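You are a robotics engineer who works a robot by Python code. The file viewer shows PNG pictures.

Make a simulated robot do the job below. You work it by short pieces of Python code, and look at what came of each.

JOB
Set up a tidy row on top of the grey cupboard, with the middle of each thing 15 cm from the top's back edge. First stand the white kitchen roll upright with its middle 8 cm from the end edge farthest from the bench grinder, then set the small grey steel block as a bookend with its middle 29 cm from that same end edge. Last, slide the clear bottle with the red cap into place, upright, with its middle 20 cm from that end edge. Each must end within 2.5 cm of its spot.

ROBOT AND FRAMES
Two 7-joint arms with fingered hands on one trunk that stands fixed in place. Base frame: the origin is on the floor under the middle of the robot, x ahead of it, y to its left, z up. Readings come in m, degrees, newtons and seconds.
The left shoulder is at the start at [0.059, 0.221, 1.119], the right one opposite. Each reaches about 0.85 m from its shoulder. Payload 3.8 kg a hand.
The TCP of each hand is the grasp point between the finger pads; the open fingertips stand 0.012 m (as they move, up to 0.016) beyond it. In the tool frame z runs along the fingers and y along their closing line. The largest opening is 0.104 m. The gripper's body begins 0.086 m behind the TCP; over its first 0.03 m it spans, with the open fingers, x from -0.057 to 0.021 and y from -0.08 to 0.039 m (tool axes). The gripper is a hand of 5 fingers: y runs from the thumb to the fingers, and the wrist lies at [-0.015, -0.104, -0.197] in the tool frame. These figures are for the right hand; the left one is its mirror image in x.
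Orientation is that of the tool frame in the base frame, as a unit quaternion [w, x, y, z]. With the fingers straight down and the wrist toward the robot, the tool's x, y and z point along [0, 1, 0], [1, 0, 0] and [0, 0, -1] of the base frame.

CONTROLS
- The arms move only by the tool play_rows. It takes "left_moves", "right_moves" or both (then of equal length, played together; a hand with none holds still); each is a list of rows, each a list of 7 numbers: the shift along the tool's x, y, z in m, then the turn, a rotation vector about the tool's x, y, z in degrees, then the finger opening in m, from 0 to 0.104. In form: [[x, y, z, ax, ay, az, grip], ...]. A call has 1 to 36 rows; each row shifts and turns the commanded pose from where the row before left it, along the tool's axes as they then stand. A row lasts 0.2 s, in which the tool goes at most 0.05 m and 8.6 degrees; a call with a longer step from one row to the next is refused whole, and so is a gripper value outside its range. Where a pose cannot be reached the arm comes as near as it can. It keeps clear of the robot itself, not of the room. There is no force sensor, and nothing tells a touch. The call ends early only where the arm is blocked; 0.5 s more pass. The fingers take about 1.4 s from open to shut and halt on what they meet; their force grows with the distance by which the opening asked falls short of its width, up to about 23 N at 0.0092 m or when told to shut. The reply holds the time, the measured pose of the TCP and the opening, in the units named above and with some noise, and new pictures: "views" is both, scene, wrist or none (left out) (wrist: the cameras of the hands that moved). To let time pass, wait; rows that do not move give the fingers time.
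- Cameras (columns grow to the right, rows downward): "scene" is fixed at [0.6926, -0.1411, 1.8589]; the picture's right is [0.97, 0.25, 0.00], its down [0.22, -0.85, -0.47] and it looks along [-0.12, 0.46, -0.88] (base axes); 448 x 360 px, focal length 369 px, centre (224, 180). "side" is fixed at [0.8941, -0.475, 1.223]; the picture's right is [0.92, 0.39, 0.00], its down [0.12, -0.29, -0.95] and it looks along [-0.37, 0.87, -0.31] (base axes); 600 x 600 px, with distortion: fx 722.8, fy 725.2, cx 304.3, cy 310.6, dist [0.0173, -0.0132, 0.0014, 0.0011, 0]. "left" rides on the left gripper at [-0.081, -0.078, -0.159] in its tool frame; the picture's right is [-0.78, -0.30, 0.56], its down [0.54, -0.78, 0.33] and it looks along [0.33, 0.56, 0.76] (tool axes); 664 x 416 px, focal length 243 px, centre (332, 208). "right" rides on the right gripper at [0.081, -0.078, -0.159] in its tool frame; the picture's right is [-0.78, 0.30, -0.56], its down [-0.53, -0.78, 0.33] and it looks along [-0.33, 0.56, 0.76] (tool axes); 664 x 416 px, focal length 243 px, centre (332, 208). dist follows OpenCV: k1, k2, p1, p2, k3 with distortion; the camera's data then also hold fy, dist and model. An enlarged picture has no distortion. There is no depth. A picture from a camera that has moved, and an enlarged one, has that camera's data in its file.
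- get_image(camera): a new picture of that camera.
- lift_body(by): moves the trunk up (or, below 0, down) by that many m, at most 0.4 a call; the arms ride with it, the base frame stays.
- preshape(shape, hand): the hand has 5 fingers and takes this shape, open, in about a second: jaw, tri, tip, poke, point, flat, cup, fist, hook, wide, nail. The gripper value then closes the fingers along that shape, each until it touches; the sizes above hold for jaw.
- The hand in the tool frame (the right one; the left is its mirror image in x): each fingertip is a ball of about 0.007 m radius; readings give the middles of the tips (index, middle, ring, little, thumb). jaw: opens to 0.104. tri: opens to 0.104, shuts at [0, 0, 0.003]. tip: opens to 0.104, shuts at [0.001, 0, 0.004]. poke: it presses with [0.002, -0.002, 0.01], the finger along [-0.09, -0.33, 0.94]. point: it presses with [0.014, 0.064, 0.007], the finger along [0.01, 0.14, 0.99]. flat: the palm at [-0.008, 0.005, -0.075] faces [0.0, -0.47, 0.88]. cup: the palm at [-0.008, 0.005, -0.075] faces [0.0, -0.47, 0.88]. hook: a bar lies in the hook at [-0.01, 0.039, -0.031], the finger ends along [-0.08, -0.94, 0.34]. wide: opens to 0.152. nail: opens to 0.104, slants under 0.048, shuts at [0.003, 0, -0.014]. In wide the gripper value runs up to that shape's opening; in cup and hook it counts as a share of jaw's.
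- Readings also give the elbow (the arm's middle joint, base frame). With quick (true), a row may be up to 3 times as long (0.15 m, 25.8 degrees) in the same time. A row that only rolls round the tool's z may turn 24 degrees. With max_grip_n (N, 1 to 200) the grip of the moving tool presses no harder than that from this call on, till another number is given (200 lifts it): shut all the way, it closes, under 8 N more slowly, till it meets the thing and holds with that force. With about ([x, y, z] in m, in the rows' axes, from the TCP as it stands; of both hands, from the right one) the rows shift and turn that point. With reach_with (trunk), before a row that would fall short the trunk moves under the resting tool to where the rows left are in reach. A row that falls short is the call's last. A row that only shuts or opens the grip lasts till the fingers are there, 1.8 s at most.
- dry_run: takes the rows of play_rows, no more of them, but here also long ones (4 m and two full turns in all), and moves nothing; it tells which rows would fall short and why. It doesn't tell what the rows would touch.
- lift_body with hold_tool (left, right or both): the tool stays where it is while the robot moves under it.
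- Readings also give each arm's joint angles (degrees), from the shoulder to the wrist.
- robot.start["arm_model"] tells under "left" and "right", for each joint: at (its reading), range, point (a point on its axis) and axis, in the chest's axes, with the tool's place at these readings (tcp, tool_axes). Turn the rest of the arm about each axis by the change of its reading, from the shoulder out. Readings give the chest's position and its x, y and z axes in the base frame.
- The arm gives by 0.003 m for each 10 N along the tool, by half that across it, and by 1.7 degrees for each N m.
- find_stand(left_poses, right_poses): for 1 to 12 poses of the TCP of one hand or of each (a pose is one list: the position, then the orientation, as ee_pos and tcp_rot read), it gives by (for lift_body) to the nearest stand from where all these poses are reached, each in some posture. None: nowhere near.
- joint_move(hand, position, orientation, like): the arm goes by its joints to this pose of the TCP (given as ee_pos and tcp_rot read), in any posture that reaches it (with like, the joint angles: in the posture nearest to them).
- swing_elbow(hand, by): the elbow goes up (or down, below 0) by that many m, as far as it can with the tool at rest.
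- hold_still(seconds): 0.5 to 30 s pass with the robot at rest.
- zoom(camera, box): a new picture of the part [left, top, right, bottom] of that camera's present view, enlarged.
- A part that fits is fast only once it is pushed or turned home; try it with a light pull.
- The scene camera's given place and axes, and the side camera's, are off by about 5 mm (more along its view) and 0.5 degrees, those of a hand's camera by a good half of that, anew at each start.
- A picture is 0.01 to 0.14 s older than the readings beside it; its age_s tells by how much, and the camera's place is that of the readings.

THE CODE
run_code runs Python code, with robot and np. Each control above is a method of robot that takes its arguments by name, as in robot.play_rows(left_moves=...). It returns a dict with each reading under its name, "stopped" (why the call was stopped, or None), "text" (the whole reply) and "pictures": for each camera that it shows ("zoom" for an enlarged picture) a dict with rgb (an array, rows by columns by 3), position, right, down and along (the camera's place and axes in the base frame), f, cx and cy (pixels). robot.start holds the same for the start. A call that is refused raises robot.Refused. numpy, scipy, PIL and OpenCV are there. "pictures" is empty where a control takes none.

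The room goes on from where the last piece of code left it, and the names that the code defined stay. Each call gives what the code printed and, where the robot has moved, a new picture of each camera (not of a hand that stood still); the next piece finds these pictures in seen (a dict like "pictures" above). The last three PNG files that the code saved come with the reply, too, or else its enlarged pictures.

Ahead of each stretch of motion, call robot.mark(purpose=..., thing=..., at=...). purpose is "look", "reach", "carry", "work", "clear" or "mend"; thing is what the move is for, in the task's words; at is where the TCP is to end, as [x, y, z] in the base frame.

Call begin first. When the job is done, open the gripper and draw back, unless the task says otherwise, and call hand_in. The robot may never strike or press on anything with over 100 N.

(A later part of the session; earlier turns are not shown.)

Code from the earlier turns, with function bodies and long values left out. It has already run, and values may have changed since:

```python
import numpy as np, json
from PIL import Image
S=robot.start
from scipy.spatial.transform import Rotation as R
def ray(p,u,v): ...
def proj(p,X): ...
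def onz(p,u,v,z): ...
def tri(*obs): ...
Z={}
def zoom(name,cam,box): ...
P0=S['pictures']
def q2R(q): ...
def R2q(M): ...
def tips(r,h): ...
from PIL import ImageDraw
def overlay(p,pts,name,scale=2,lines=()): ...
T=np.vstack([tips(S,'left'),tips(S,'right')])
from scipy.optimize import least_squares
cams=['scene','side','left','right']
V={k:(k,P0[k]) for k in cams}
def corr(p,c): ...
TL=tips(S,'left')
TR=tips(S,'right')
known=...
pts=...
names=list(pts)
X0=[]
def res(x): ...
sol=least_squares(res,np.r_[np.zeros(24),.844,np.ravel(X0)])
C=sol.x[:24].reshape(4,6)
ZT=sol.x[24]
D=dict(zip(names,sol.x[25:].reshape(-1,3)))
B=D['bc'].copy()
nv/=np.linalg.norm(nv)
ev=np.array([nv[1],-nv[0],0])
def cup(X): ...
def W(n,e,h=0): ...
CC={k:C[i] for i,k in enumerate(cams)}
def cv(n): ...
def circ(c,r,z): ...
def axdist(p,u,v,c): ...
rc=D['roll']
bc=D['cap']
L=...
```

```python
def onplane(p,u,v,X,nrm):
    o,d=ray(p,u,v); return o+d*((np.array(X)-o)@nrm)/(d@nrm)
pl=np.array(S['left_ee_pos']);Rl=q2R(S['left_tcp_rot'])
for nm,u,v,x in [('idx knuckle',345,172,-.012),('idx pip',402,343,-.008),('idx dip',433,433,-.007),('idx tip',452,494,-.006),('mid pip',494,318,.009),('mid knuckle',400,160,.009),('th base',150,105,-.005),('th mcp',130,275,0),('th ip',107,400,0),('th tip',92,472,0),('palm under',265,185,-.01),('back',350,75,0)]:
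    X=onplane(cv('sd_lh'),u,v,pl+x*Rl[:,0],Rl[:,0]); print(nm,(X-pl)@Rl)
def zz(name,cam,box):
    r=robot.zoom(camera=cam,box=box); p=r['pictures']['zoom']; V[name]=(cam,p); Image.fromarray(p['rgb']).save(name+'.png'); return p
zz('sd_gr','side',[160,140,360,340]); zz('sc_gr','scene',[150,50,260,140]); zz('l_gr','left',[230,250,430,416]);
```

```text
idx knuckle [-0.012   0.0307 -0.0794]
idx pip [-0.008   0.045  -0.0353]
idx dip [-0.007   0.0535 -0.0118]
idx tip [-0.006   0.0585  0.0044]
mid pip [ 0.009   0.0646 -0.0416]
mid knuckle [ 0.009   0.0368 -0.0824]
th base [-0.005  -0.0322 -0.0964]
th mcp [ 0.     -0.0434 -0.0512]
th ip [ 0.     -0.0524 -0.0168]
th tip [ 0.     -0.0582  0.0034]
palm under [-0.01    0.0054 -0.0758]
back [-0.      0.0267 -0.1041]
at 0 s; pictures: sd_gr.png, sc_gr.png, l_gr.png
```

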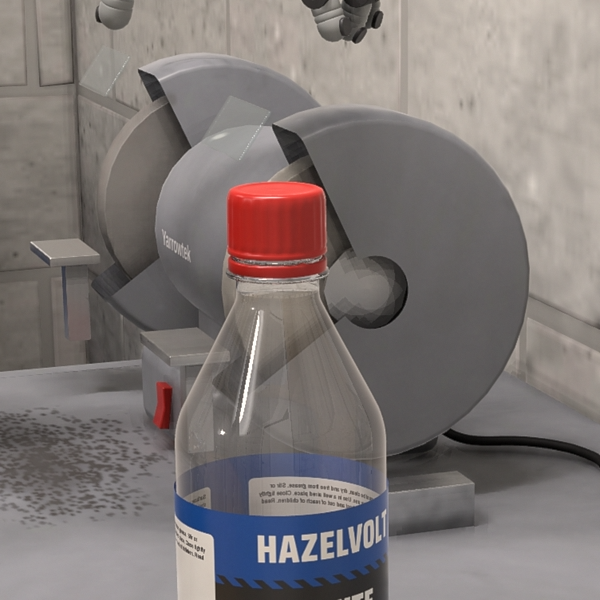

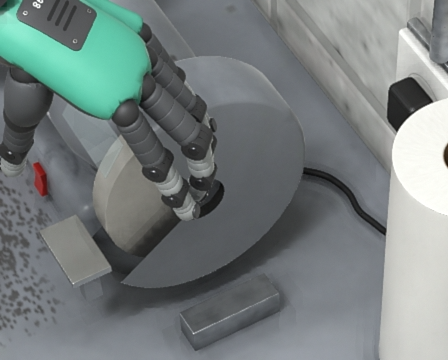

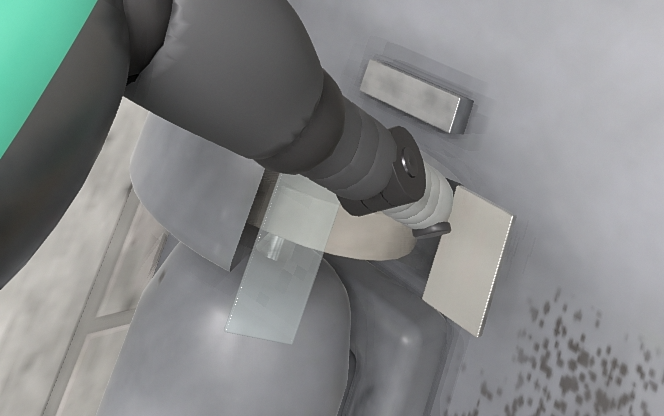

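```python
def T2(*o):
    X,e=tri(*[(cv(a),u,v) for a,u,v in o]); return cup(X),e
print('guard lower tip',T2(('sc_gr',122,284),('sd_gr',213,385)))
print('rest near-front',T2(('sc_gr',73,285),('sd_gr',170,358),('l_gr',513,216)))
print('rest far-front',T2(('sc_gr',40,231),('sd_gr',140,331),('l_gr',478,336)))
print('rest near-back',T2(('sc_gr',111,268),('sd_gr',229,353),('l_gr',458,186)))
print('hub',T2(('sc_gr',204,199),('sd_gr',375,292)))
print('guard top far',T2(('sd_gr',272,125),('l_gr',230,271)))
print('guard top near',T2(('sd_gr',299,135),('l_gr',265,168)))
print('shield far top',T2(('sd_gr',234,95),('l_gr',225,331)))
print('shield near top',T2(('sd_gr',268,111),('l_gr',280,174)))
print('shield near low',T2(('sd_gr',238,160),('l_gr',339,196)))
for e0 in (.60,.61,.62,.63):
    print(e0,[cup(onplane(cv('sd_gr'),u,v,W(0,e0),ev)) for u,v in [(375,292),(529,280),(385,112),(390,455)]])
# wall: mortar joint seen in scene, side, right
zz('sc_wall','scene',[230,20,400,200]); zz('sd_wall','side',[370,0,600,400]);
```

```text
guard lower tip (array([0.287 , 0.597 , 0.0842]), [0.0071, 0.0071])
rest near-front (array([0.3163, 0.6011, 0.1002]), [0.0006, 0.0004, 0.0002])
rest far-front (array([0.3164, 0.6598, 0.1017]), [0.0004, 0.0002, 0.0004])
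rest near-back (array([0.2841, 0.6011, 0.0999]), [0.0005, 0.0003, 0.0002])
hub (array([0.1994, 0.6058, 0.1247]), [0.0002, 0.0002])
guard top far (array([0.2397, 0.6555, 0.2097]), [0.0001, 0.0001])
guard top near (array([0.2397, 0.6101, 0.2106]), [0.0002, 0.0002])
shield far top (array([0.2581, 0.6663, 0.225 ]), [0.0009, 0.0009])
shield near top (array([0.2586, 0.6036, 0.2247]), [0.0, 0.0])
shield near low (array([0.2743, 0.6064, 0.2001]), [0.0002, 0.0002])
0.6 [array([0.2018, 0.6   , 0.126 ]), array([0.111 , 0.6   , 0.1254]), array([0.1955, 0.6   , 0.2215]), array([0.1936, 0.6   , 0.034 ])]
0.61 [array([0.198 , 0.61  , 0.1237]), array([0.1063, 0.61  , 0.1231]), array([0.1917, 0.61  , 0.2201]), array([0.1897, 0.61  , 0.0308])]
0.62 [array([0.1942, 0.62  , 0.1214]), array([0.1017, 0.62  , 0.1207]), array([0.1878, 0.62  , 0.2186]), array([0.1859, 0.62  , 0.0276])]
0.63 [array([0.1904, 0.63  , 0.119 ]), array([0.097 , 0.63  , 0.1184]), array([0.184 , 0.63  , 0.2172]), array([0.182 , 0.63  , 0.0244])]
at 0 s; pictures: sc_wall.png, sd_wall.png
```

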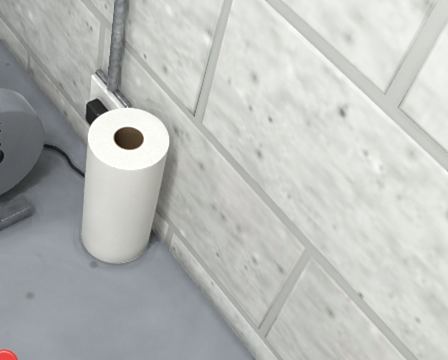

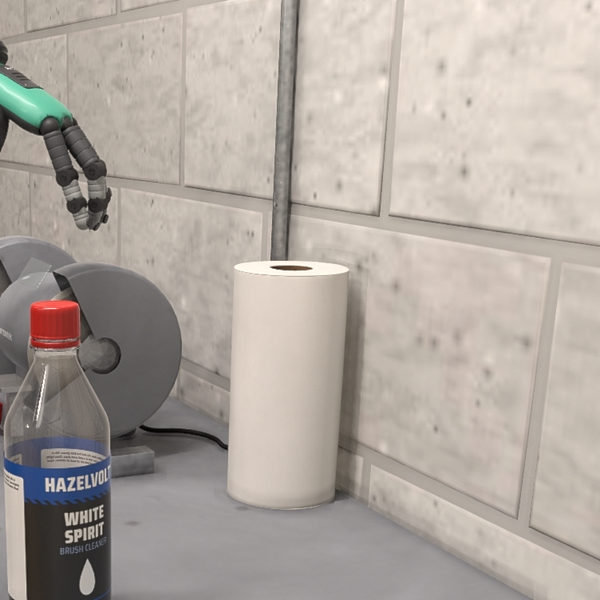

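```python
print('wall',T2(('sc_wall',306,249),('sd_wall',556,254)), T2(('sc_wall',197,123),('sd_wall',384,219)))
for n0 in (-.02,0,.02): print(n0,'plug',cup(onplane(cv('sc_wall'),96,108,W(n0,0),nv)),'conduit',cup(onplane(cv('sd_wall'),281,230,W(n0,0),nv)))
AM=S['arm_model']['left']
A0=np.array(AM['at']);RG=np.array(AM['range']);PT=np.array(AM['point']);AX=np.array(AM['axis']);AX/=np.linalg.norm(AX,axis=1)[:,None]
TC0=np.array(AM['tcp']);TA0=R.from_matrix(np.array(AM['tool_axes']).T).as_matrix()
def chest(r): return np.array(r['chest position']),np.array(r['chest axes']).T
CH=chest(S)
def fk(q,ch=None):
    c,Mc=ch or CH; M=Mc.copy(); t=c.copy(); ps=[];ax=[]
    for i in range(7):
        ps.append(M@PT[i]+t); ax.append(M@AX[i])
        Ri=R.from_rotvec(AX[i]*np.radians(q[i]-A0[i])).as_matrix()
        t=t+M@(PT[i]-Ri@PT[i]); M=M@Ri
    return M@TC0+t,M@TA0,np.array(ps),np.array(ax)
def ik(p,M,q0,it=40):
    q=np.array(q0,float)
    for _ in range(it):
        pp,MM,ps,ax=fk(q); e=np.r_[p-pp,.25*R.from_matrix(M@MM.T).as_rotvec()]
        if np.linalg.norm(e)<2e-4: break
        J=np.vstack([np.cross(ax,pp-ps).T,.25*ax.T])
        free=np.ones(7)
        for _ in range(3):
            Jf=J*free; dq=np.degrees(Jf.T@np.linalg.solve(Jf@Jf.T+1e-4*np.eye(6),e))
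            bad=((q+dq<RG[:,0]+2)&(dq<0))|((q+dq>RG[:,1]-2)&(dq>0))
            if not bad.any(): break
            free[bad]=0
        q=np.clip(q+dq*min(1,10/np.abs(dq).max()),RG[:,0]+1,RG[:,1]-1)
    return q,np.linalg.norm(e)
print(fk(A0)[0],fk(A0)[2])
print('max reach',max(np.linalg.norm(fk([26,75,33,a,81,0,0])[2][5]-fk(A0)[2][1]) for a in range(2,60,2)))
def side(yaw,pitch=0):
    a=np.radians(yaw); z=np.array([np.cos(a),np.sin(a),0]); x=np.array([0,0,-1.]); y=np.cross(z,x)
    return R.from_rotvec(y*np.radians(pitch)).as_matrix()@np.c_[x,y,z]
def rows_from(p0,M0,path):
    rows=[];p=np.array(p0);M=M0
    for pn,Mn,g in path:
        rows.append([*map(float,M.T@(pn-p)),*map(float,np.degrees(R.from_matrix(M.T@Mn).as_rotvec())),float(g)]); p=pn;M=Mn
    return rows
pk=np.r_[D['roll'][:2],ZT+.18]
pth=[(pk-.1*side(25)[:,2],side(25),.1),(pk,side(25),.1),(W(.15,.08,.19),side(-48),.1)]
r=robot.dry_run(left_moves=rows_from(pl,Rl,pth)); print(r)
q=A0
from scipy.spatial.transform import Slerp
p0,M0=pl,Rl
for p1,M1,g in pth:
    sl=Slerp([0,1],R.from_matrix([M0,M1]))
    for t in np.linspace(0,1,20): q,e=ik(p0+(p1-p0)*t,sl(t).as_matrix(),q)
    print(q.round(0),e,fk(q)[2][3],fk(q)[2][5]); p0,M0=p1,M1
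```

```text
wall (array([-0.0038,  0.1818,  0.2721]), [0.0015, 0.0015]) (array([-0.0035,  0.4042,  0.279 ]), [0.0006, 0.0006])
-0.02 plug [-0.02    0.6555  0.0753] conduit [-0.02    0.6222  0.2475]
0 plug [-0.      0.6276  0.1104] conduit [-0.      0.5874  0.2516]
0.02 plug [0.02   0.5997 0.1454] conduit [0.02   0.5526 0.2557]
[0.4024 0.4406 1.1307] [[0.06   0.1522 1.1192]
 [0.06   0.2212 1.1193]
 [0.0661 0.306  1.098 ]
 [0.0999 0.5079 1.0702]
 [0.1697 0.5101 1.154 ]
 [0.298  0.4554 1.328 ]
 [0.3311 0.4555 1.284 ]]
max reach 0.6228713416028493
{'stopped': None, 'text': 'every row is in reach\nleft fingertips at the last pose, as now bent (base frame): [[0.872, 0.271, 1.044], [0.873, 0.271, 1.027], [0.872, 0.275, 1.01], [0.857, 0.287, 0.995], [0.784, 0.194, 1.038]]', 'every row is in reach': '', 'left fingertips at the last pose, as now bent (base frame)': [[0.872, 0.271, 1.044], [0.873, 0.271, 1.027], [0.872, 0.275, 1.01], [0.857, 0.287, 0.995], [0.784, 0.194, 1.038]], 'pictures': {}}
[ 31. -19.  35. 117. -59. -34. 112.] 3.7943546058661683e-06 [0.1855 0.1431 0.8657] [0.3954 0.3495 1.0132]
[ 46.  -9.  39.  93. -70. -31. 125.] 8.643613189414389e-05 [0.251  0.1918 0.8983] [0.4859 0.3918 1.0133]
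[ 65.  28. -33.  57.  54. -10.  79.] 0.00015220607157360758 [0.2917 0.3425 0.9861] [0.6175 0.3116 1.0233]
at 0 s; pictures: scene, side
```

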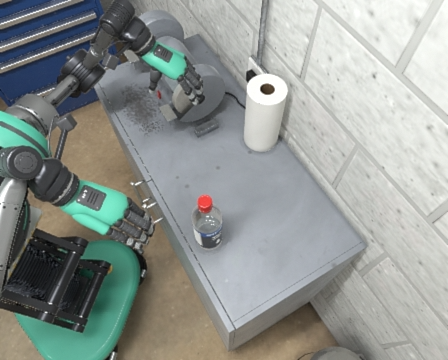

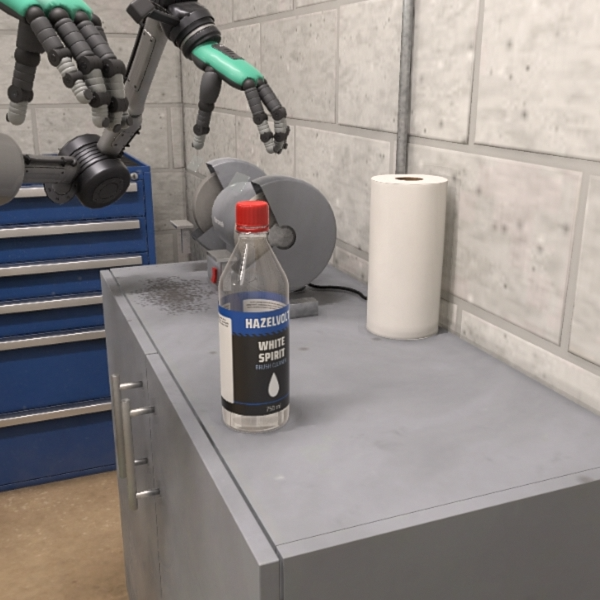

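```python
from scipy.interpolate import CubicSpline, PchipInterpolator
from scipy.spatial.transform import RotationSpline
def cupN(X):
    X=np.atleast_2d(X); w=X-B; return np.c_[w@nv,w@ev,X[:,2]-ZT]
def sbox(P,lo,hi):
    d=np.maximum(np.array(lo)-P,P-np.array(hi)); return np.linalg.norm(np.maximum(d,0),axis=1)+np.minimum(d.max(1),0)
def scyl(rad,a,lo,hi):
    d=np.c_[rad,np.maximum(lo-a,a-hi)]; return np.linalg.norm(np.maximum(d,0),axis=1)+np.minimum(d.max(1),0)
OBJ={'roll':cup(D['roll'])[:2],'bottle':cup(D['cap'])[:2],'block':([.158,.5635,0],[.239,.5885,.025])}
def sdfs(X):
    P=cupN(X); o={}
    o['top']=sbox(P,[0,0,-.85],[.452,1,0]); o['handles']=sbox(P,[.45,.42,-.3],[.495,.58,-.04]); o['wall']=P[:,0]+.004
    o['guard']=scyl(np.hypot(P[:,0]-.199,P[:,2]-.125)-.096,P[:,1],.606,1.0)
    o['rest']=sbox(P,[.28,.60,.04],[.318,.662,.103]); o['shield']=sbox(P,[.255,.603,.197],[.277,.668,.227])
    o['plug']=sbox(P,[0,.53,.1],[.04,.64,.21]); o['conduit']=np.hypot(P[:,0]-.008,P[:,1]-.573)-.01
    o['roll']=scyl(np.linalg.norm(P[:,:2]-OBJ['roll'],axis=1)-.0555,P[:,2],0,.23)
    rr=np.interp(P[:,2],[0,.155,.21,.25],[.0385,.0385,.018,.018])
    o['bottle']=scyl(np.linalg.norm(P[:,:2]-OBJ['bottle'],axis=1)-rr,P[:,2],0,.248)
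    o['block']=sbox(P,*OBJ['block'])
    return o
def chain(pts,rs,n=4):
    out=[]
    for i in range(len(pts)-1):
        for t in np.linspace(0,1,n): out.append(np.r_[np.array(pts[i])*(1-t)+np.array(pts[i+1])*t,rs[i]*(1-t)+rs[i+1]*t])
    return out
def handmodel(g,curl=False):
    s=g/2+.007; dz=-.013*max(0,g-.104)/.048; k=s-.059; H=[]
    H+=chain([(-.012,.031,-.079),(-.008,.045+.55*k,-.035+dz),(-.006,s,.004+dz)],[.01,.01,.007])
    H+=chain([(.009,.037,-.082),(.009,.064+.5*k,-.041+dz),(.011,s,.004+dz)],[.01,.011,.007])
    if curl:
        H+=chain([(.029,.033,-.084),(.028,.02,-.035),(.028,-.01,-.04)],[.01,.01,.007])+chain([(.047,.025,-.088),(.044,.015,-.048),(.043,-.01,-.05)],[.01,.01,.007])
    else:
        H+=chain([(.029,.033,-.084),(.028,.058+.5*k,-.043+dz),(.028,s,0+dz)],[.01,.01,.007])+chain([(.047,.025,-.088),(.045,.047+.5*k,-.055+dz),(.043,s,-.019+dz)],[.01,.01,.007])
    H+=chain([(-.005,-.032,-.096),(0,-.043+-.45*k,-.051),(0,-s,.003+dz)],[.015,.011,.007])
    for x in (-.006,.017,.04): H+=chain([(x,.02,-.092),(x*.7+.004,-.04,-.125)],[.018,.022])
    H+=chain([(.015,-.055,-.135),(.015,-.075,-.155)],[.04,.04],2)
    H+=chain([(-.081,-.078,-.159),(-.087,-.09,-.175)],[.02,.024],2)+chain([(-.087,-.09,-.175),(-.01,-.085,-.17)],[.008,.008])
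    return np.array(H)
def body(q,g,curl=False):
    p,M,ps,ax=fk(q); H=handmodel(g,curl); Hh=np.c_[p+H[:,:3]@M.T,H[:,3]]
    A=np.array(chain([ps[5]-.035*ax[5],ps[5]+.035*ax[5]],[.038,.038])+chain([ps[5],ps[4],ps[3]],[.04,.04,.065],7)+chain([ps[3],ps[2]],[.06,.05],6))
    return Hh,A
def check(path,q0,curl=False,skip=(),show=True):
    q=np.array(q0,float); best={};emax=0;qs=[]
    for i,(p,M,g) in enumerate(path):
        q,e=ik(p,M,q); emax=max(emax,e); qs.append(q)
        for nm,Bd in zip(('hand','arm'),body(q,g,curl)):
            for k,d in sdfs(Bd[:,:3]).items():
                if k in skip and nm=='hand': continue
                m=(d-Bd[:,3]).min()
                if m<best.get((nm,k),(9,))[0]: best[(nm,k)]=(round(float(m),3),i)
    if show: print(len(path),'rows; ik err',round(emax,4),'q',q.round(0),'elbow',fk(q)[2][3],'max dq',np.abs(np.diff([q0]+qs,axis=0)).max().round(0),'\n  ',{f'{a}-{b}':v for (a,b),v in best.items() if v[0]<.06})
    return q
def smooth(way,vmax=.04,wmax=7.5,ramp=3,endramp=None):
    # way: list of (p,M,g); one flowing curve through them, eased at both ends
    P=np.array([w[0] for w in way]);Rs=R.from_matrix([w[1] for w in way]);G=np.array([w[2] for w in way])
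    d=np.maximum(np.linalg.norm(np.diff(P,axis=0),axis=1)/vmax,np.degrees((Rs[:-1].inv()*Rs[1:]).magnitude())/wmax)
    s=np.r_[0,np.cumsum(np.maximum(d,1e-3))]
    fp=PchipInterpolator(s,P);fg=PchipInterpolator(s,G)
    Q=Rs.as_quat()
    for i in range(1,len(Q)):
        if Q[i]@Q[i-1]<0: Q[i]=-Q[i]
    fq=PchipInterpolator(s,Q); fr=lambda t:R.from_quat(fq(t))
    t=np.linspace(0,s[-1],600); rr=fr(t)
    c=np.r_[0,np.cumsum(np.maximum(np.linalg.norm(np.diff(fp(t),axis=0),axis=1)/vmax,np.degrees((rr[:-1].inv()*rr[1:]).magnitude())/wmax)+1e-9)]
    er=ramp if endramp is None else endramp
    for N in range(1,200):
        v=np.minimum(1,np.minimum((np.arange(N)+1)/(ramp+.0),(N-np.arange(N))/(er+.0)))
        if v.sum()>=c[-1]: break
    tt=np.interp(np.cumsum(v)/v.sum()*c[-1],c,t)
    return [(fp(x),fr(x).as_matrix(),float(fg(x))) for x in tt]
PHI=38
pk=np.r_[D['roll'][:2],ZT+.18]; Mk=side(PHI)
pre=pk-.095*Mk[:,2]+[0,0,.02]
Mmid=Slerp([0,1],R.from_matrix([Rl,Mk]))(.62).as_matrix()
reach1=smooth([(pl,Rl,.152),(W(.215,.475,.255),Mmid,.152),(pre,Mk,.152)])
q1=check(reach1,A0)
reach2=smooth([(pre,Mk,.152),(pk+.004*Mk[:,2],Mk,.152)],vmax=.025,ramp=2)
q2=check(reach2,q1)
Mp=side(-47)
carry=smooth([(pk,Mk,.111),(W(.085,.455,.205),side(PHI-3),.111),(W(.135,.27,.22),side(0),.111),(W(.15,.085,.205),side(-45),.111),(W(.15,.08,.19),Mp,.111)],vmax=.035,wmax=6.5)
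q3=check(carry,q2,skip=('roll',))
```

```text
22 rows; ik err 0.0 q [ 30.   4.  12. 108. -73. -68. 139.] elbow [0.185  0.2451 0.8548] max dq 10.0 
   {'hand-guard': (0.03, 16), 'hand-shield': (0.037, 15), 'arm-top': (0.035, 9), 'arm-handles': (0.037, 21), 'arm-bottle': (0.058, 21)}
6 rows; ik err 0.0 q [ 43.  10.  14.  82. -74. -62. 150.] elbow [0.2386 0.2806 0.894 ] max dq 6.0 
   {'hand-wall': (0.051, 5), 'hand-guard': (0.04, 0), 'hand-plug': (0.007, 5), 'hand-conduit': (0.036, 5), 'hand-roll': (0.005, 5), 'arm-top': (0.013, 4), 'arm-handles': (0.026, 3), 'arm-bottle': (0.058, 0)}
17 rows; ik err 0.0002 q [ 66.  30. -39.  58.  39.  -9. 100.] elbow [0.2911 0.3514 0.9936] max dq 15.0 
   {'hand-wall': (0.053, 0), 'hand-plug': (0.01, 0), 'hand-conduit': (0.052, 0), 'hand-bottle': (0.043, 10), 'arm-top': (0.014, 0), 'arm-handles': (0.027, 0), 'arm-bottle': (-0.009, 10)}
at 0 s; pictures: none, as the robot has not moved
```

```python
zz('sc_plug','scene',[235,45,295,93]); zz('l_plug','left',[110,130,330,330]);
for n0 in (.005,.02,.035): print(n0,[cup(onplane(cv('sc_gr'),u,v,W(n0,0),nv)) for u,v in [(399,33),(388,88),(405,78),(410,115)]])
PHI=35;PIT=20
pk=np.r_[D['roll'][:2],ZT+.188]; Mk=side(PHI,PIT); print(Mk)
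hz=side(PHI)[:,2]
pre=pk-.09*hz+[0,0,.035]
Mmid=Slerp([0,1],R.from_matrix([Rl,Mk]))(.62).as_matrix()
reach1=smooth([(pl,Rl,.152),(W(.215,.475,.262),Mmid,.152),(pre,Mk,.152)])
q1=check(reach1,A0)
reach2=smooth([(pre,Mk,.152),(pk+.002*hz,Mk,.152)],vmax=.025,ramp=2)
q2=check(reach2,q1)
Mp=side(-47,PIT)
carry=smooth([(pk,Mk,.111),(W(.085,.455,.212),side(PHI-5,PIT),.111),(W(.13,.30,.225),side(-22,PIT),.111),(W(.15,.085,.212),side(-46,PIT),.111),(W(.15,.08,.198),Mp,.111)],vmax=.035,wmax=6.5)
q3=check(carry,q2,skip=('roll',))
```

```text
0.005 [array([0.005 , 0.6394, 0.1702]), array([0.005 , 0.6497, 0.1026]), array([0.005 , 0.6267, 0.1336]), array([0.005 , 0.6157, 0.1022])]
0.02 [array([0.02  , 0.6179, 0.1949]), array([0.02  , 0.6279, 0.1294]), array([0.02  , 0.6056, 0.1594]), array([0.02  , 0.5949, 0.129 ])]
0.035 [array([0.035 , 0.5964, 0.2197]), array([0.035 , 0.6061, 0.1562]), array([0.035 , 0.5845, 0.1853]), array([0.035 , 0.5741, 0.1558])]
[[-0.2802 -0.5736  0.7698]
 [-0.1962  0.8192  0.539 ]
 [-0.9397 -0.     -0.342 ]]
21 rows; ik err 0.0001 q [  39.   41.   -7.  110.  -29. -105.  132.] elbow [0.1936 0.4094 0.9379] max dq 8.0 
   {'hand-guard': (0.028, 17), 'hand-shield': (0.045, 16), 'arm-top': (0.027, 20)}
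5 rows; ik err 0.0 q [ 48.  38. -11.  87. -30. -90. 138.] elbow [0.2272 0.396  0.953 ] max dq 6.0 
   {'hand-wall': (0.046, 4), 'hand-guard': (0.033, 0), 'hand-plug': (0.002, 4), 'hand-conduit': (0.032, 4), 'hand-roll': (0.004, 4), 'arm-top': (0.028, 0), 'arm-rest': (0.046, 4)}
18 rows; ik err 0.0001 q [ 70.  25. -27.  60.  38. -36.  78.] elbow [0.3066 0.3331 1.006 ] max dq 8.0 
   {'hand-wall': (0.048, 0), 'hand-plug': (0.007, 0), 'hand-conduit': (0.05, 0), 'arm-top': (0.031, 3), 'arm-guard': (0.058, 9), 'arm-rest': (0.048, 0), 'arm-bottle': (0.037, 15)}
at 0 s; pictures: sc_plug.png, l_plug.png
```

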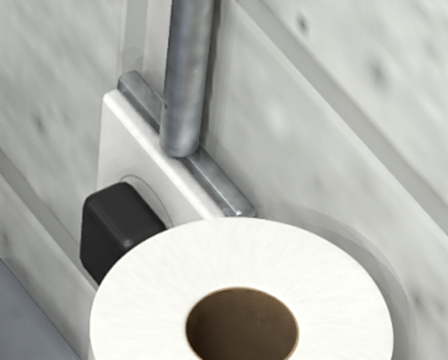

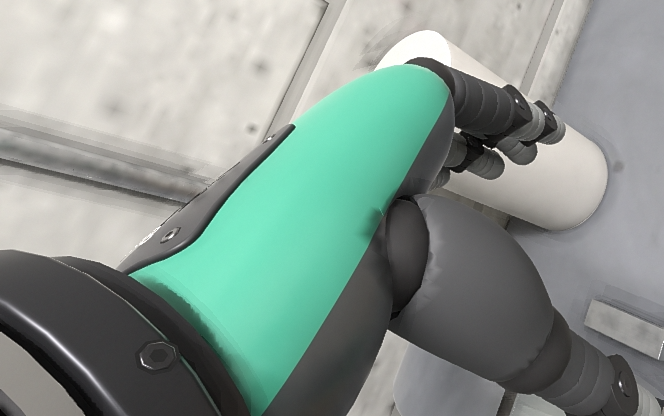

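```python
PHI=39;PIT=20
pk=np.r_[D['roll'][:2],ZT+.19]; Mk=side(PHI,PIT); hz=side(PHI)[:,2]
pre=pk-.08*hz+[0,0,.03]
Mmid=Slerp([0,1],R.from_matrix([Rl,Mk]))(.62).as_matrix()
reach1=smooth([(pl,Rl,.152),(W(.205,.47,.262),Mmid,.152),(pre,Mk,.15)])
q1=check(reach1,A0)
dr=robot.dry_run(left_moves=rows_from(pl,Rl,[(p,M,.1) for p,M,g in reach1]+[(pk,Mk,.1)])); print(dr['text'])
ST={}
def upd(r):
    global CH
    ST['r']=r; ST['p']=np.array(r['left_ee_pos']); ST['M']=q2R(r['left_tcp_rot']); ST['q']=np.array(r['left_joint angles']); CH=chest(r)
    print('t',r['time'],'stopped',r['stopped'],'tcp',ST['p'],'cup',cup(ST['p']),'open',r['left_opening'],'q',ST['q'],'elbow',r['left_elbow'],'chest',r['chest position'])
def play(path,**kw):
    r=robot.play_rows(left_moves=rows_from(ST['cp'],ST['cM'],path),**kw)
    ST['cp'],ST['cM']=path[-1][0],path[-1][1]; upd(r)
    print('  err',ST['p']-ST['cp'],np.degrees(R.from_matrix(ST['M']@ST['cM'].T).as_rotvec()).round(2))
    if r['stopped'] or 'short' in r['text']: print(r['text'])
    return r
ST['cp'],ST['cM']=pl,Rl
if 'every row is in reach' in dr['text']:
    robot.mark(purpose='reach',thing='white kitchen roll',at=[float(v) for v in pk])
    r=robot.preshape(shape='wide',hand='left'); upd(r); print(r['left_fingertips'])
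    r=play(reach1)
```

```text
21 rows; ik err 0.0001 q [  44.   40.  -12.  104.  -31. -108.  135.] elbow [0.2105 0.4058 0.9478] max dq 8.0 
   {'hand-guard': (0.036, 17), 'hand-shield': (0.055, 16), 'hand-roll': (0.055, 18), 'arm-top': (0.035, 20)}
every row is in reach
left fingertips at the last pose, as now bent (base frame): [[0.588, 0.618, 1.044], [0.583, 0.616, 1.027], [0.575, 0.61, 1.013], [0.559, 0.594, 1.005], [0.659, 0.525, 1.038]]
t 0.9 stopped None tcp [0.4019 0.4411 1.1308] cup [0.3046 0.5266 0.2826] open 0.1493 q [  26.    75.3   33.5  112.7   81.6 -106.1   14.7] elbow [0.1003, 0.5092, 1.0692] chest [0.0208, 0.0003, 1.1259]
[[-0.0055, 0.0818, -0.0132], [0.0108, 0.0818, -0.0122], [0.0281, 0.0799, -0.0129], [0.0449, 0.0749, -0.0345], [0.0005, -0.0833, -0.0145]]
t 5.5 stopped None tcp [0.5582 0.5191 1.0696] cup [0.1389 0.4711 0.2214] open 0.1512 q [  43.7   39.6  -11.7  104.6  -31.8 -107.3  134.5] elbow [0.2118, 0.4009, 0.9443] chest [0.0211, 0.0001, 1.1254]
  err [-0.0003 -0.0004  0.0014] [ 0.08 -0.18  0.09]
at 6 s; pictures: scene, left, side
```

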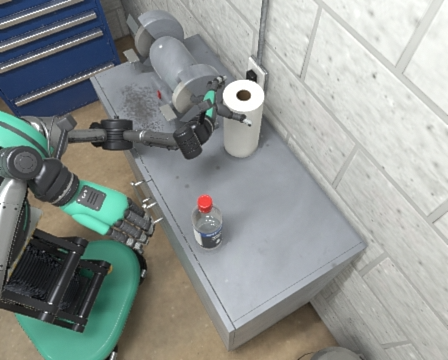

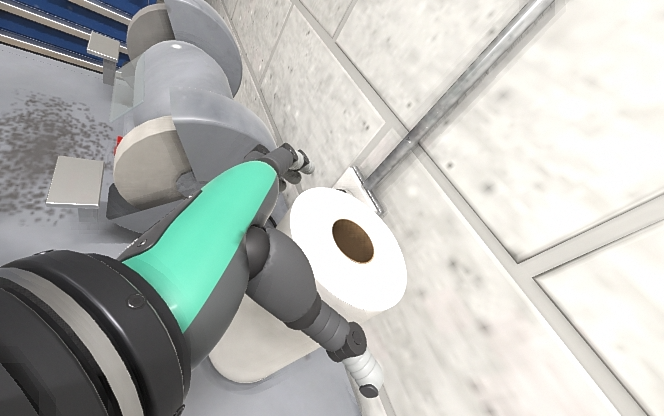

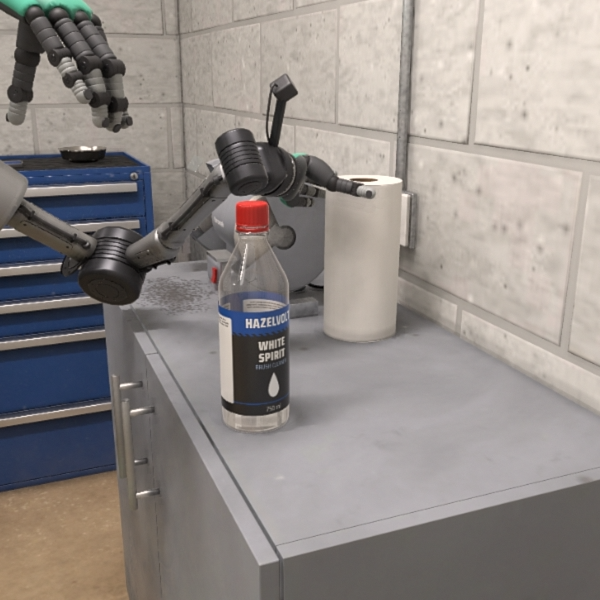

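```python
zz('a_sc','scene',[190,60,290,170]); zz('a_sd','side',[260,150,460,350]); zz('a_l','left',[200,130,460,400]);
```

```text
at 6 s; pictures: a_sc.png, a_sd.png, a_l.png
```

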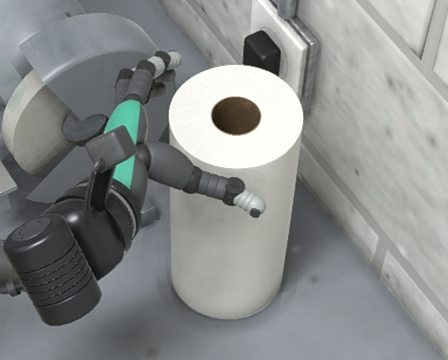

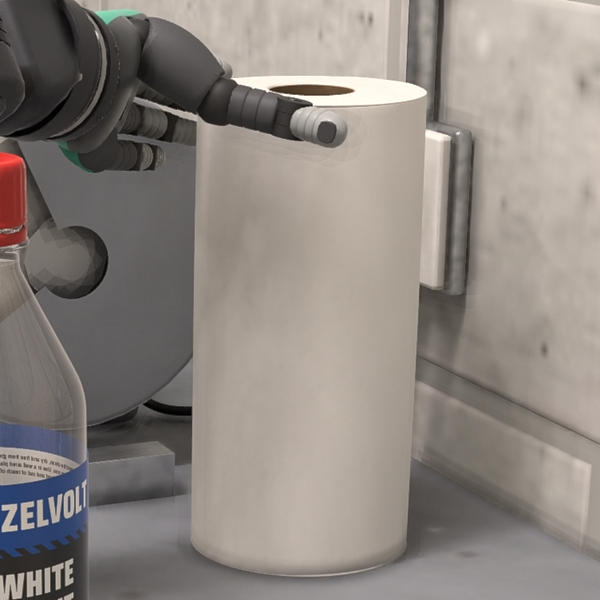

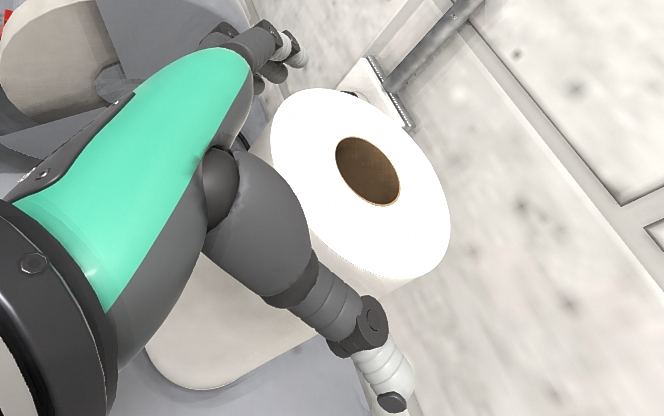

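```python
cl_t=Rl.T@CC['left'][:3]; cl_r=Rl.T@CC['left'][3:]
def cvl(p,M): return corr(p,np.r_[M@cl_t,M@cl_r])
VM={}
def cv(n):
    k,p=V[n]
    if k=='left' and n in VM: return cvl(p,VM[n])
    return corr(p,CC[k])
def zz(name,cam,box):
    r=robot.zoom(camera=cam,box=box); p=r['pictures']['zoom']; V[name]=(cam,p); VM[name]=ST['M'].copy(); Image.fromarray(p['rgb']).save(name+'.png'); return p
VM['a_l']=ST['M'].copy()
X,e=tri((cv('a_sc'),236,116),(cv('a_sd'),311,90),(cv('a_l'),367,171)); print(X,cup(X),e,'in tool',(X-ST['p'])@ST['M'])
print(tri((cv('a_sc'),236,116),(cv('a_sd'),311,90)))
print([axdist(cv('a_sd'),u,v,X) for u,v in [(196,150),(427,92),(191,540),(406,545)]])
Tt=tips(ST['r'],'left'); print('tips dist to roll surface',np.linalg.norm(Tt[:,:2]-X[:2],axis=1)-.0555-.007)
print('thumb seen',tri((cv('a_sc'),254,207),(cv('a_sd'),327,128)),Tt[4])
print('blk',cup(onz(cv('a_sd'),174,453,ZT+.025)))
r=robot.get_image(camera='scene'); a=r['pictures']['scene']['rgb'].astype(float); b=seen['scene']['rgb'].astype(float); print(np.abs(a-b).mean(), np.abs(a-b).max())
```

```text
[0.5627 0.531  1.0765] [0.1273 0.4763 0.2283] [0.0012, 0.0017, 0.0028] in tool [-0.0103  0.0064  0.008 ]
(array([0.5632, 0.5316, 1.0779]), [0.0003, 0.0003])
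[(-0.0542, 0.2003), (0.0566, 0.2299), (-0.0547, -0.0017), (0.0559, -0.001)]
tips dist to roll surface [0.0154 0.0174 0.0226 0.0277 0.0306]
thumb seen (array([0.5985, 0.4474, 1.0737]), [0.0005, 0.0005]) [0.6    0.4457 1.0741]
blk [0.1598 0.5618 0.025 ]
0.831661292989418 5.0
at 6 s; pictures: none, as the robot has not moved
```

```python
rc=np.array([.5630,.5313,ZT]); OBJ['roll']=cup(rc)[:2]
pk=rc+[0,0,.188]+.003*hz
path=smooth([(ST['cp'],ST['cM'],.15),(pk,Mk,.14)],vmax=.018,ramp=2)
check(path,ST['q'])
robot.mark(purpose='reach',thing='white kitchen roll',at=[float(v) for v in pk])
r=play(path+[(pk,Mk,.085)],max_grip_n=14); print(r['left_fingertips'])
zz('b_sc','scene',[190,60,290,170]); zz('b_sd','side',[260,150,460,350]);
```

```text
3 rows; ik err 0.0001 q [  40.   40.  -11.  102.  -31. -103.  138.] elbow [0.2004 0.403  0.936 ] max dq 2.0 
   {'hand-guard': (0.041, 2), 'hand-roll': (0.0, 2), 'arm-top': (0.025, 2)}
t 9.8 stopped None tcp [0.5656 0.5331 1.0365] cup [0.1238 0.4757 0.1883] open 0.1168 q [  40.2   39.1  -10.5  101.6  -32.  -103.   138.2] elbow [0.2011, 0.3987, 0.9368] chest [0.0211, 0.0002, 1.1254]
  err [ 0.0003 -0.0001  0.0003] [ 0.09 -0.01 -0.01]
[[-0.0059, 0.0624, -0.0001], [0.0109, 0.0624, -0.0004], [0.0268, 0.0612, 0.0004], [0.0437, 0.058, -0.0196], [0.0007, -0.0579, 0.0003]]
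at 10 s; pictures: scene, left, side, b_sc.png, b_sd.png
```

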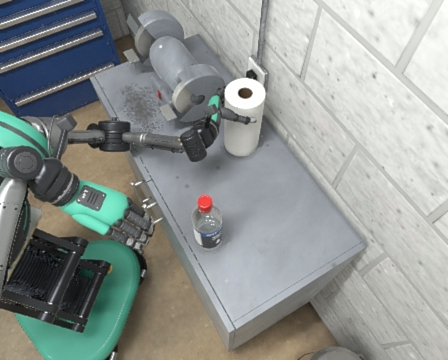

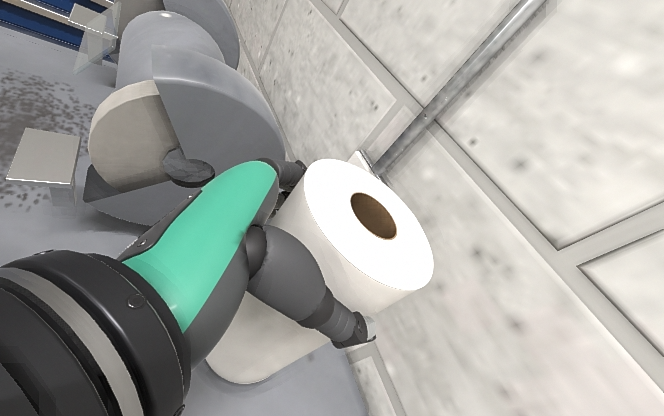

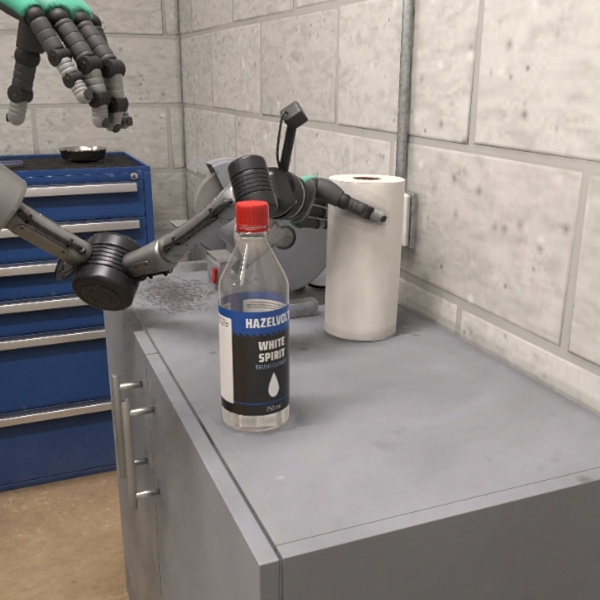

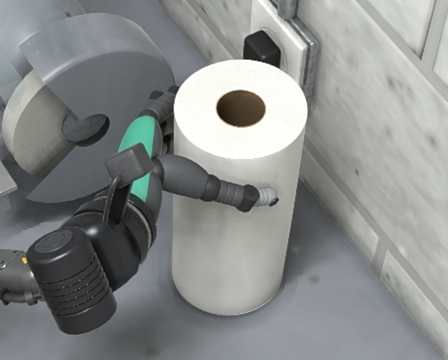

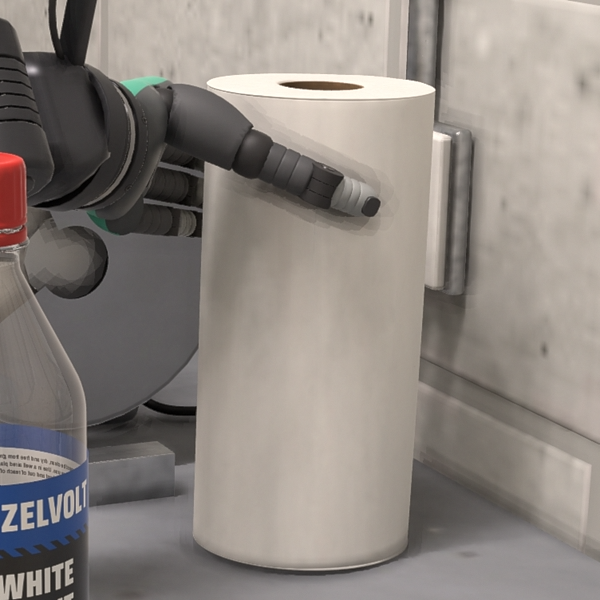

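```python
X,e=tri((cv('b_sc'),241,108),(cv('b_sd'),321,86)); print(X,cup(X),e,'in tool',(X-ST['p'])@ST['M'])
print([axdist(cv('b_sd'),u,v,X) for u,v in [(206,83),(435,92),(193,535),(408,545)]],[axdist(cv('b_sc'),u,v,X) for u,v in [(174,108),(308,112),(172,265),(284,275)]])
c0=cup(ST['cp'])
path=smooth([(ST['cp'],Mk,.085),(W(c0[0]+.002,c0[1]-.004,c0[2]+.026),side(PHI-1,PIT),.085)],vmax=.012,ramp=2)
robot.mark(purpose='carry',thing='white kitchen roll',at=[float(v) for v in W(.15,.08,.188)])
r=play(path); print(r['left_fingertips'])
zz('c_sc','scene',[190,60,290,170]); zz('c_sd','side',[260,140,460,340]);
```

```text
[0.5654 0.5402 1.0788] [0.1189 0.4808 0.2306] [0.0004, 0.0004] in tool [-0.0413  0.0057 -0.0104]
[(-0.0556, 0.2317), (0.0554, 0.2289), (-0.0595, -0.0017), (0.0519, -0.0039)] [(-0.0561, 0.2311), (0.0552, 0.2352), (-0.059, 0.0009), (0.0538, -0.0058)]
t 11.2 stopped None tcp [0.5662 0.5299 1.064 ] cup [0.1256 0.473  0.2158] open 0.0931 q [  43.4   39.9  -11.   102.6  -30.5 -104.4  135.2] elbow [0.2093, 0.4064, 0.9469] chest [0.0211, 0.0004, 1.1256]
  err [-0.0006  0.001   0.0018] [0.13 0.11 0.01]
[[-0.0051, 0.0555, 0.0038], [0.0115, 0.0544, 0.004], [0.0273, 0.0555, 0.0012], [0.0412, 0.0477, -0.0139], [-0.0004, -0.0533, 0.0034]]
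at 11 s; pictures: scene, left, side, c_sc.png, c_sd.png
```

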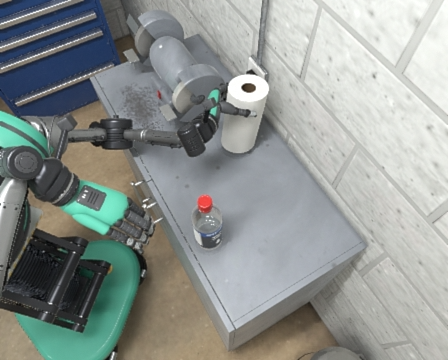

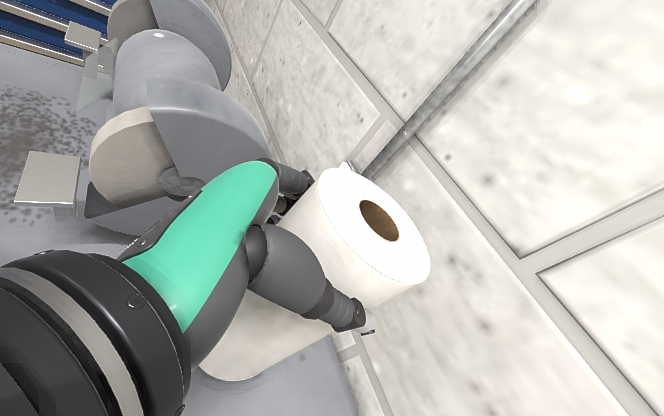

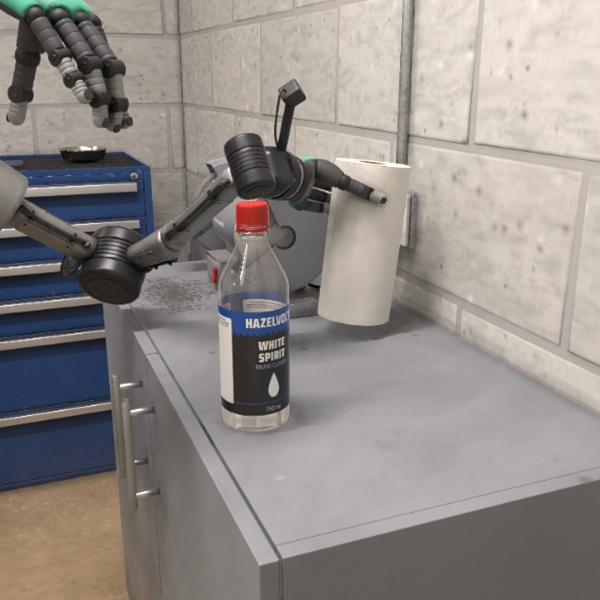

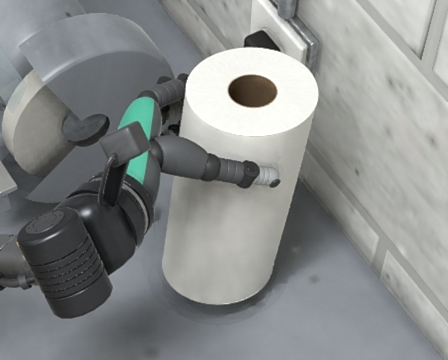

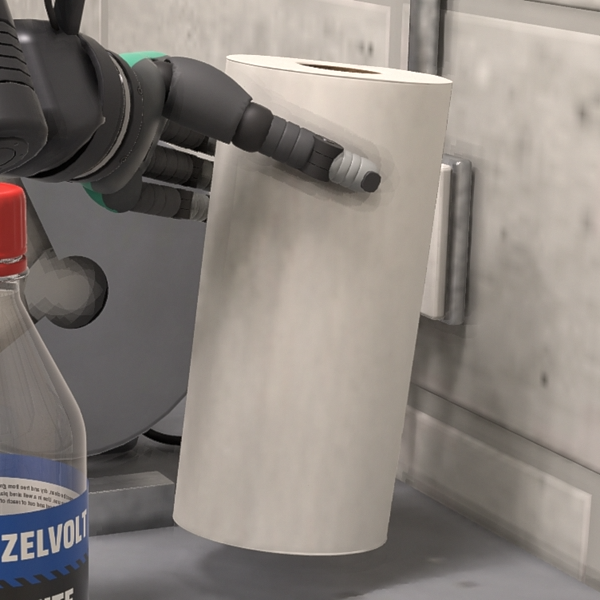

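```python
def rollfit(obs,x0):
    # obs: (view,kind,u,v); kinds: 'top' centre, 'side' silhouette, 'brim' bottom rim, 'trim' top rim
    def rs(x):
        c=x[:3]; a=np.array([x[3],x[4],1.]); a/=np.linalg.norm(a); out=[]
        for n,k,u,v in obs:
            o,d=ray(cv(n),u,v)
            if k=='top': w=c-o; out+=list(w-d*(w@d))
            elif k=='side': m=np.cross(d,a); out.append(abs((c-o)@m)/np.linalg.norm(m)-.0555)
            else:
                cc=c-(.23*a if k=='brim' else 0); P=o+d*((cc-o)@a)/(d@a); out.append((np.linalg.norm(P-cc)-.0555)*abs(d@a))
        return np.array(out)
    s=least_squares(rs,np.r_[x0,0,0]); a=np.array([s.x[3],s.x[4],1.]); a/=np.linalg.norm(a)
    print('top',s.x[:3],cup(s.x[:3]),'axis',a,'tilt',np.degrees(np.arccos(a[2])).round(1),'bottom',cup(s.x[:3]-.23*a),'res',np.abs(s.fun).max().round(4))
    return s.x[:3],a
ct,ca=rollfit([('c_sc','top',253,91),('c_sd','top',339,69),('c_sd','side',226,58),('c_sd','side',452,83),('c_sd','side',174,518),('c_sd','side',387,538),('c_sc','side',162,262),('c_sc','side',276,265),('c_sc','brim',218,304),('c_sd','brim',300,554)],X)
Tt=tips(ST['r'],'left')
for t in Tt:
    w=t-ct; rad=w-ca*(w@ca); print('tip radial',np.linalg.norm(rad).round(4),'dir in tool',(rad/np.linalg.norm(rad))@ST['M'])
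g=ct+ca*((ST['p']-ct)@ca); print('axis at tcp level in tool',(g-ST['p'])@ST['M'])
r=robot.zoom(camera='side',box=[260,140,460,340]); a=r['pictures']['zoom']['rgb'].astype(float); print(np.abs(a-V['c_sd'][1]['rgb']).mean(),np.abs(a-V['c_sd'][1]['rgb']).max()); print(r['text'])
zz('c_l','left',[200,130,460,400]);
```

```text
top [0.5742 0.5398 1.1026] [0.1129 0.4744 0.2543] axis [0.0841 0.0468 0.9954] tilt 5.5 bottom [0.1342 0.4805 0.0254] res 0.0015
tip radial 0.0522 dir in tool [ 0.0066  0.9973 -0.0729]
tip radial 0.0514 dir in tool [ 0.0265  0.9885 -0.1489]
tip radial 0.0537 dir in tool [ 0.0564  0.9632 -0.2629]
tip radial 0.0546 dir in tool [ 0.1405  0.8028 -0.5795]
tip radial 0.057 dir in tool [ 0.035  -0.9955 -0.0877]
axis at tcp level in tool [-0.0022  0.0035  0.0084]
0.8292490740740741 5.0
3.00 times; it has an f, cx and cy of its own
at 11 s; pictures: c_l.png
```

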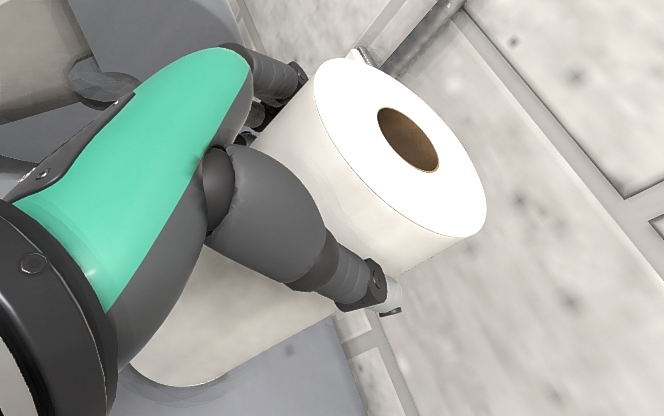

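```python
a_t=ST['M'].T@ca; bot_t=ST['M'].T@(ct-.23*ca-ST['p'])
def align(a,b):
    v=np.cross(a,b); return R.from_rotvec(v/np.linalg.norm(v)*np.arcsin(np.linalg.norm(v))).as_matrix()
def rollpose(n,e,h,yaw):
    M=side(yaw,PIT); M=align(M@a_t,np.array([0,0,1.]))@M
    return (W(n,e,h)-M@bot_t,M,.085)
carry=smooth([(ST['cp'],ST['cM'],.085),rollpose(.128,.33,.05,-22),rollpose(.146,.12,.05,-48),rollpose(.15,.08,.022,-50)],vmax=.032,wmax=6)
q3=check(carry,ST['q'],skip=('roll',))
dr=robot.dry_run(left_moves=rows_from(ST['cp'],ST['cM'],carry)); print(dr['text'])
print([cup(p+M@bot_t).round(3).tolist() for p,M,g in carry])
```

```text
21 rows; ik err 0.0 q [ 69.  29. -29.  61.  49. -32.  75.] elbow [0.2988 0.35   1.0063] max dq 6.0 
   {'hand-guard': (0.059, 0), 'arm-top': (0.03, 3), 'arm-guard': (0.045, 13), 'arm-rest': (0.045, 14), 'arm-shield': (0.047, 12), 'arm-roll': (0.049, 15), 'arm-bottle': (0.053, 20)}
every row is in reach
left fingertips at the last pose, as now bent (base frame): [[0.865, 0.271, 1.065], [0.861, 0.273, 1.049], [0.858, 0.28, 1.034], [0.84, 0.289, 1.023], [0.78, 0.203, 1.061]]
[[0.133, 0.478, 0.025], [0.132, 0.475, 0.027], [0.129, 0.469, 0.03], [0.127, 0.46, 0.033], [0.125, 0.45, 0.036], [0.124, 0.438, 0.039], [0.124, 0.423, 0.042], [0.124, 0.406, 0.045], [0.124, 0.387, 0.047], [0.125, 0.366, 0.049], [0.127, 0.343, 0.05], [0.129, 0.316, 0.05], [0.132, 0.285, 0.05], [0.134, 0.254, 0.05], [0.137, 0.223, 0.05], [0.14, 0.193, 0.05], [0.142, 0.162, 0.05], [0.145, 0.131, 0.05], [0.148, 0.102, 0.043], [0.149, 0.087, 0.029], [0.15, 0.08, 0.022]]
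at 11 s; pictures: scene, side
```

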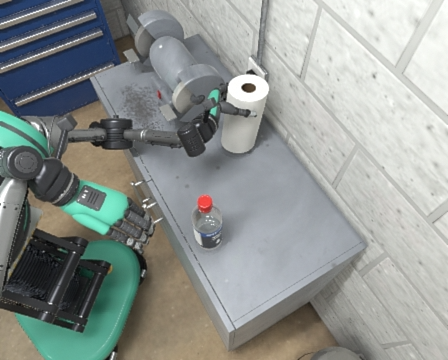

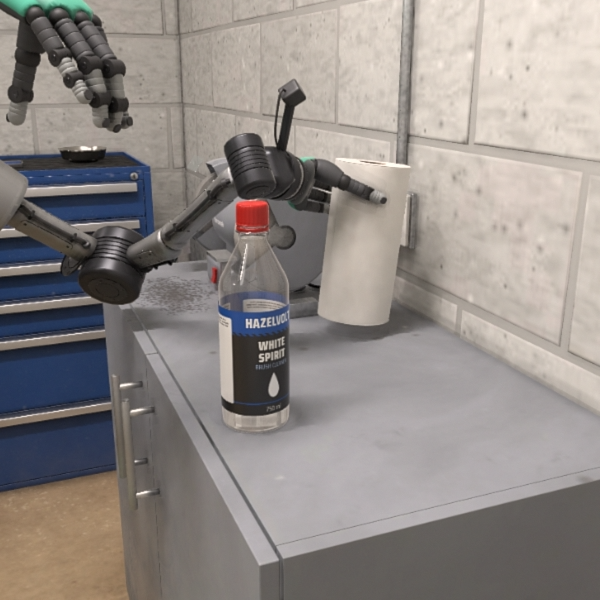

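```python
robot.mark(purpose='carry',thing='white kitchen roll',at=[float(v) for v in rollpose(.15,.08,0,-50)[0]])
r=play(carry); print(r['left_fingertips'])
zz('d_sc','scene',[260,140,400,280]); zz('d_sd','side',[340,200,600,500]);
```

```text
t 16.4 stopped None tcp [0.8194 0.2386 1.0607] cup [0.153  0.088  0.2125] open 0.0914 q [ 68.3  27.8 -26.8  61.6  47.1 -32.7  74.7] elbow [0.298, 0.3487, 0.999] chest [0.0212, 0.0002, 1.1259]
  err [ 0.0005 -0.0009 -0.    ] [ 0.08 -0.13  0.44]
[[-0.0053, 0.0537, 0.0026], [0.0115, 0.0533, 0.0042], [0.0272, 0.0546, 0.0011], [0.0412, 0.0477, -0.0139], [0.0011, -0.051, 0.0044]]
at 16 s; pictures: scene, left, side, d_sc.png, d_sd.png
```

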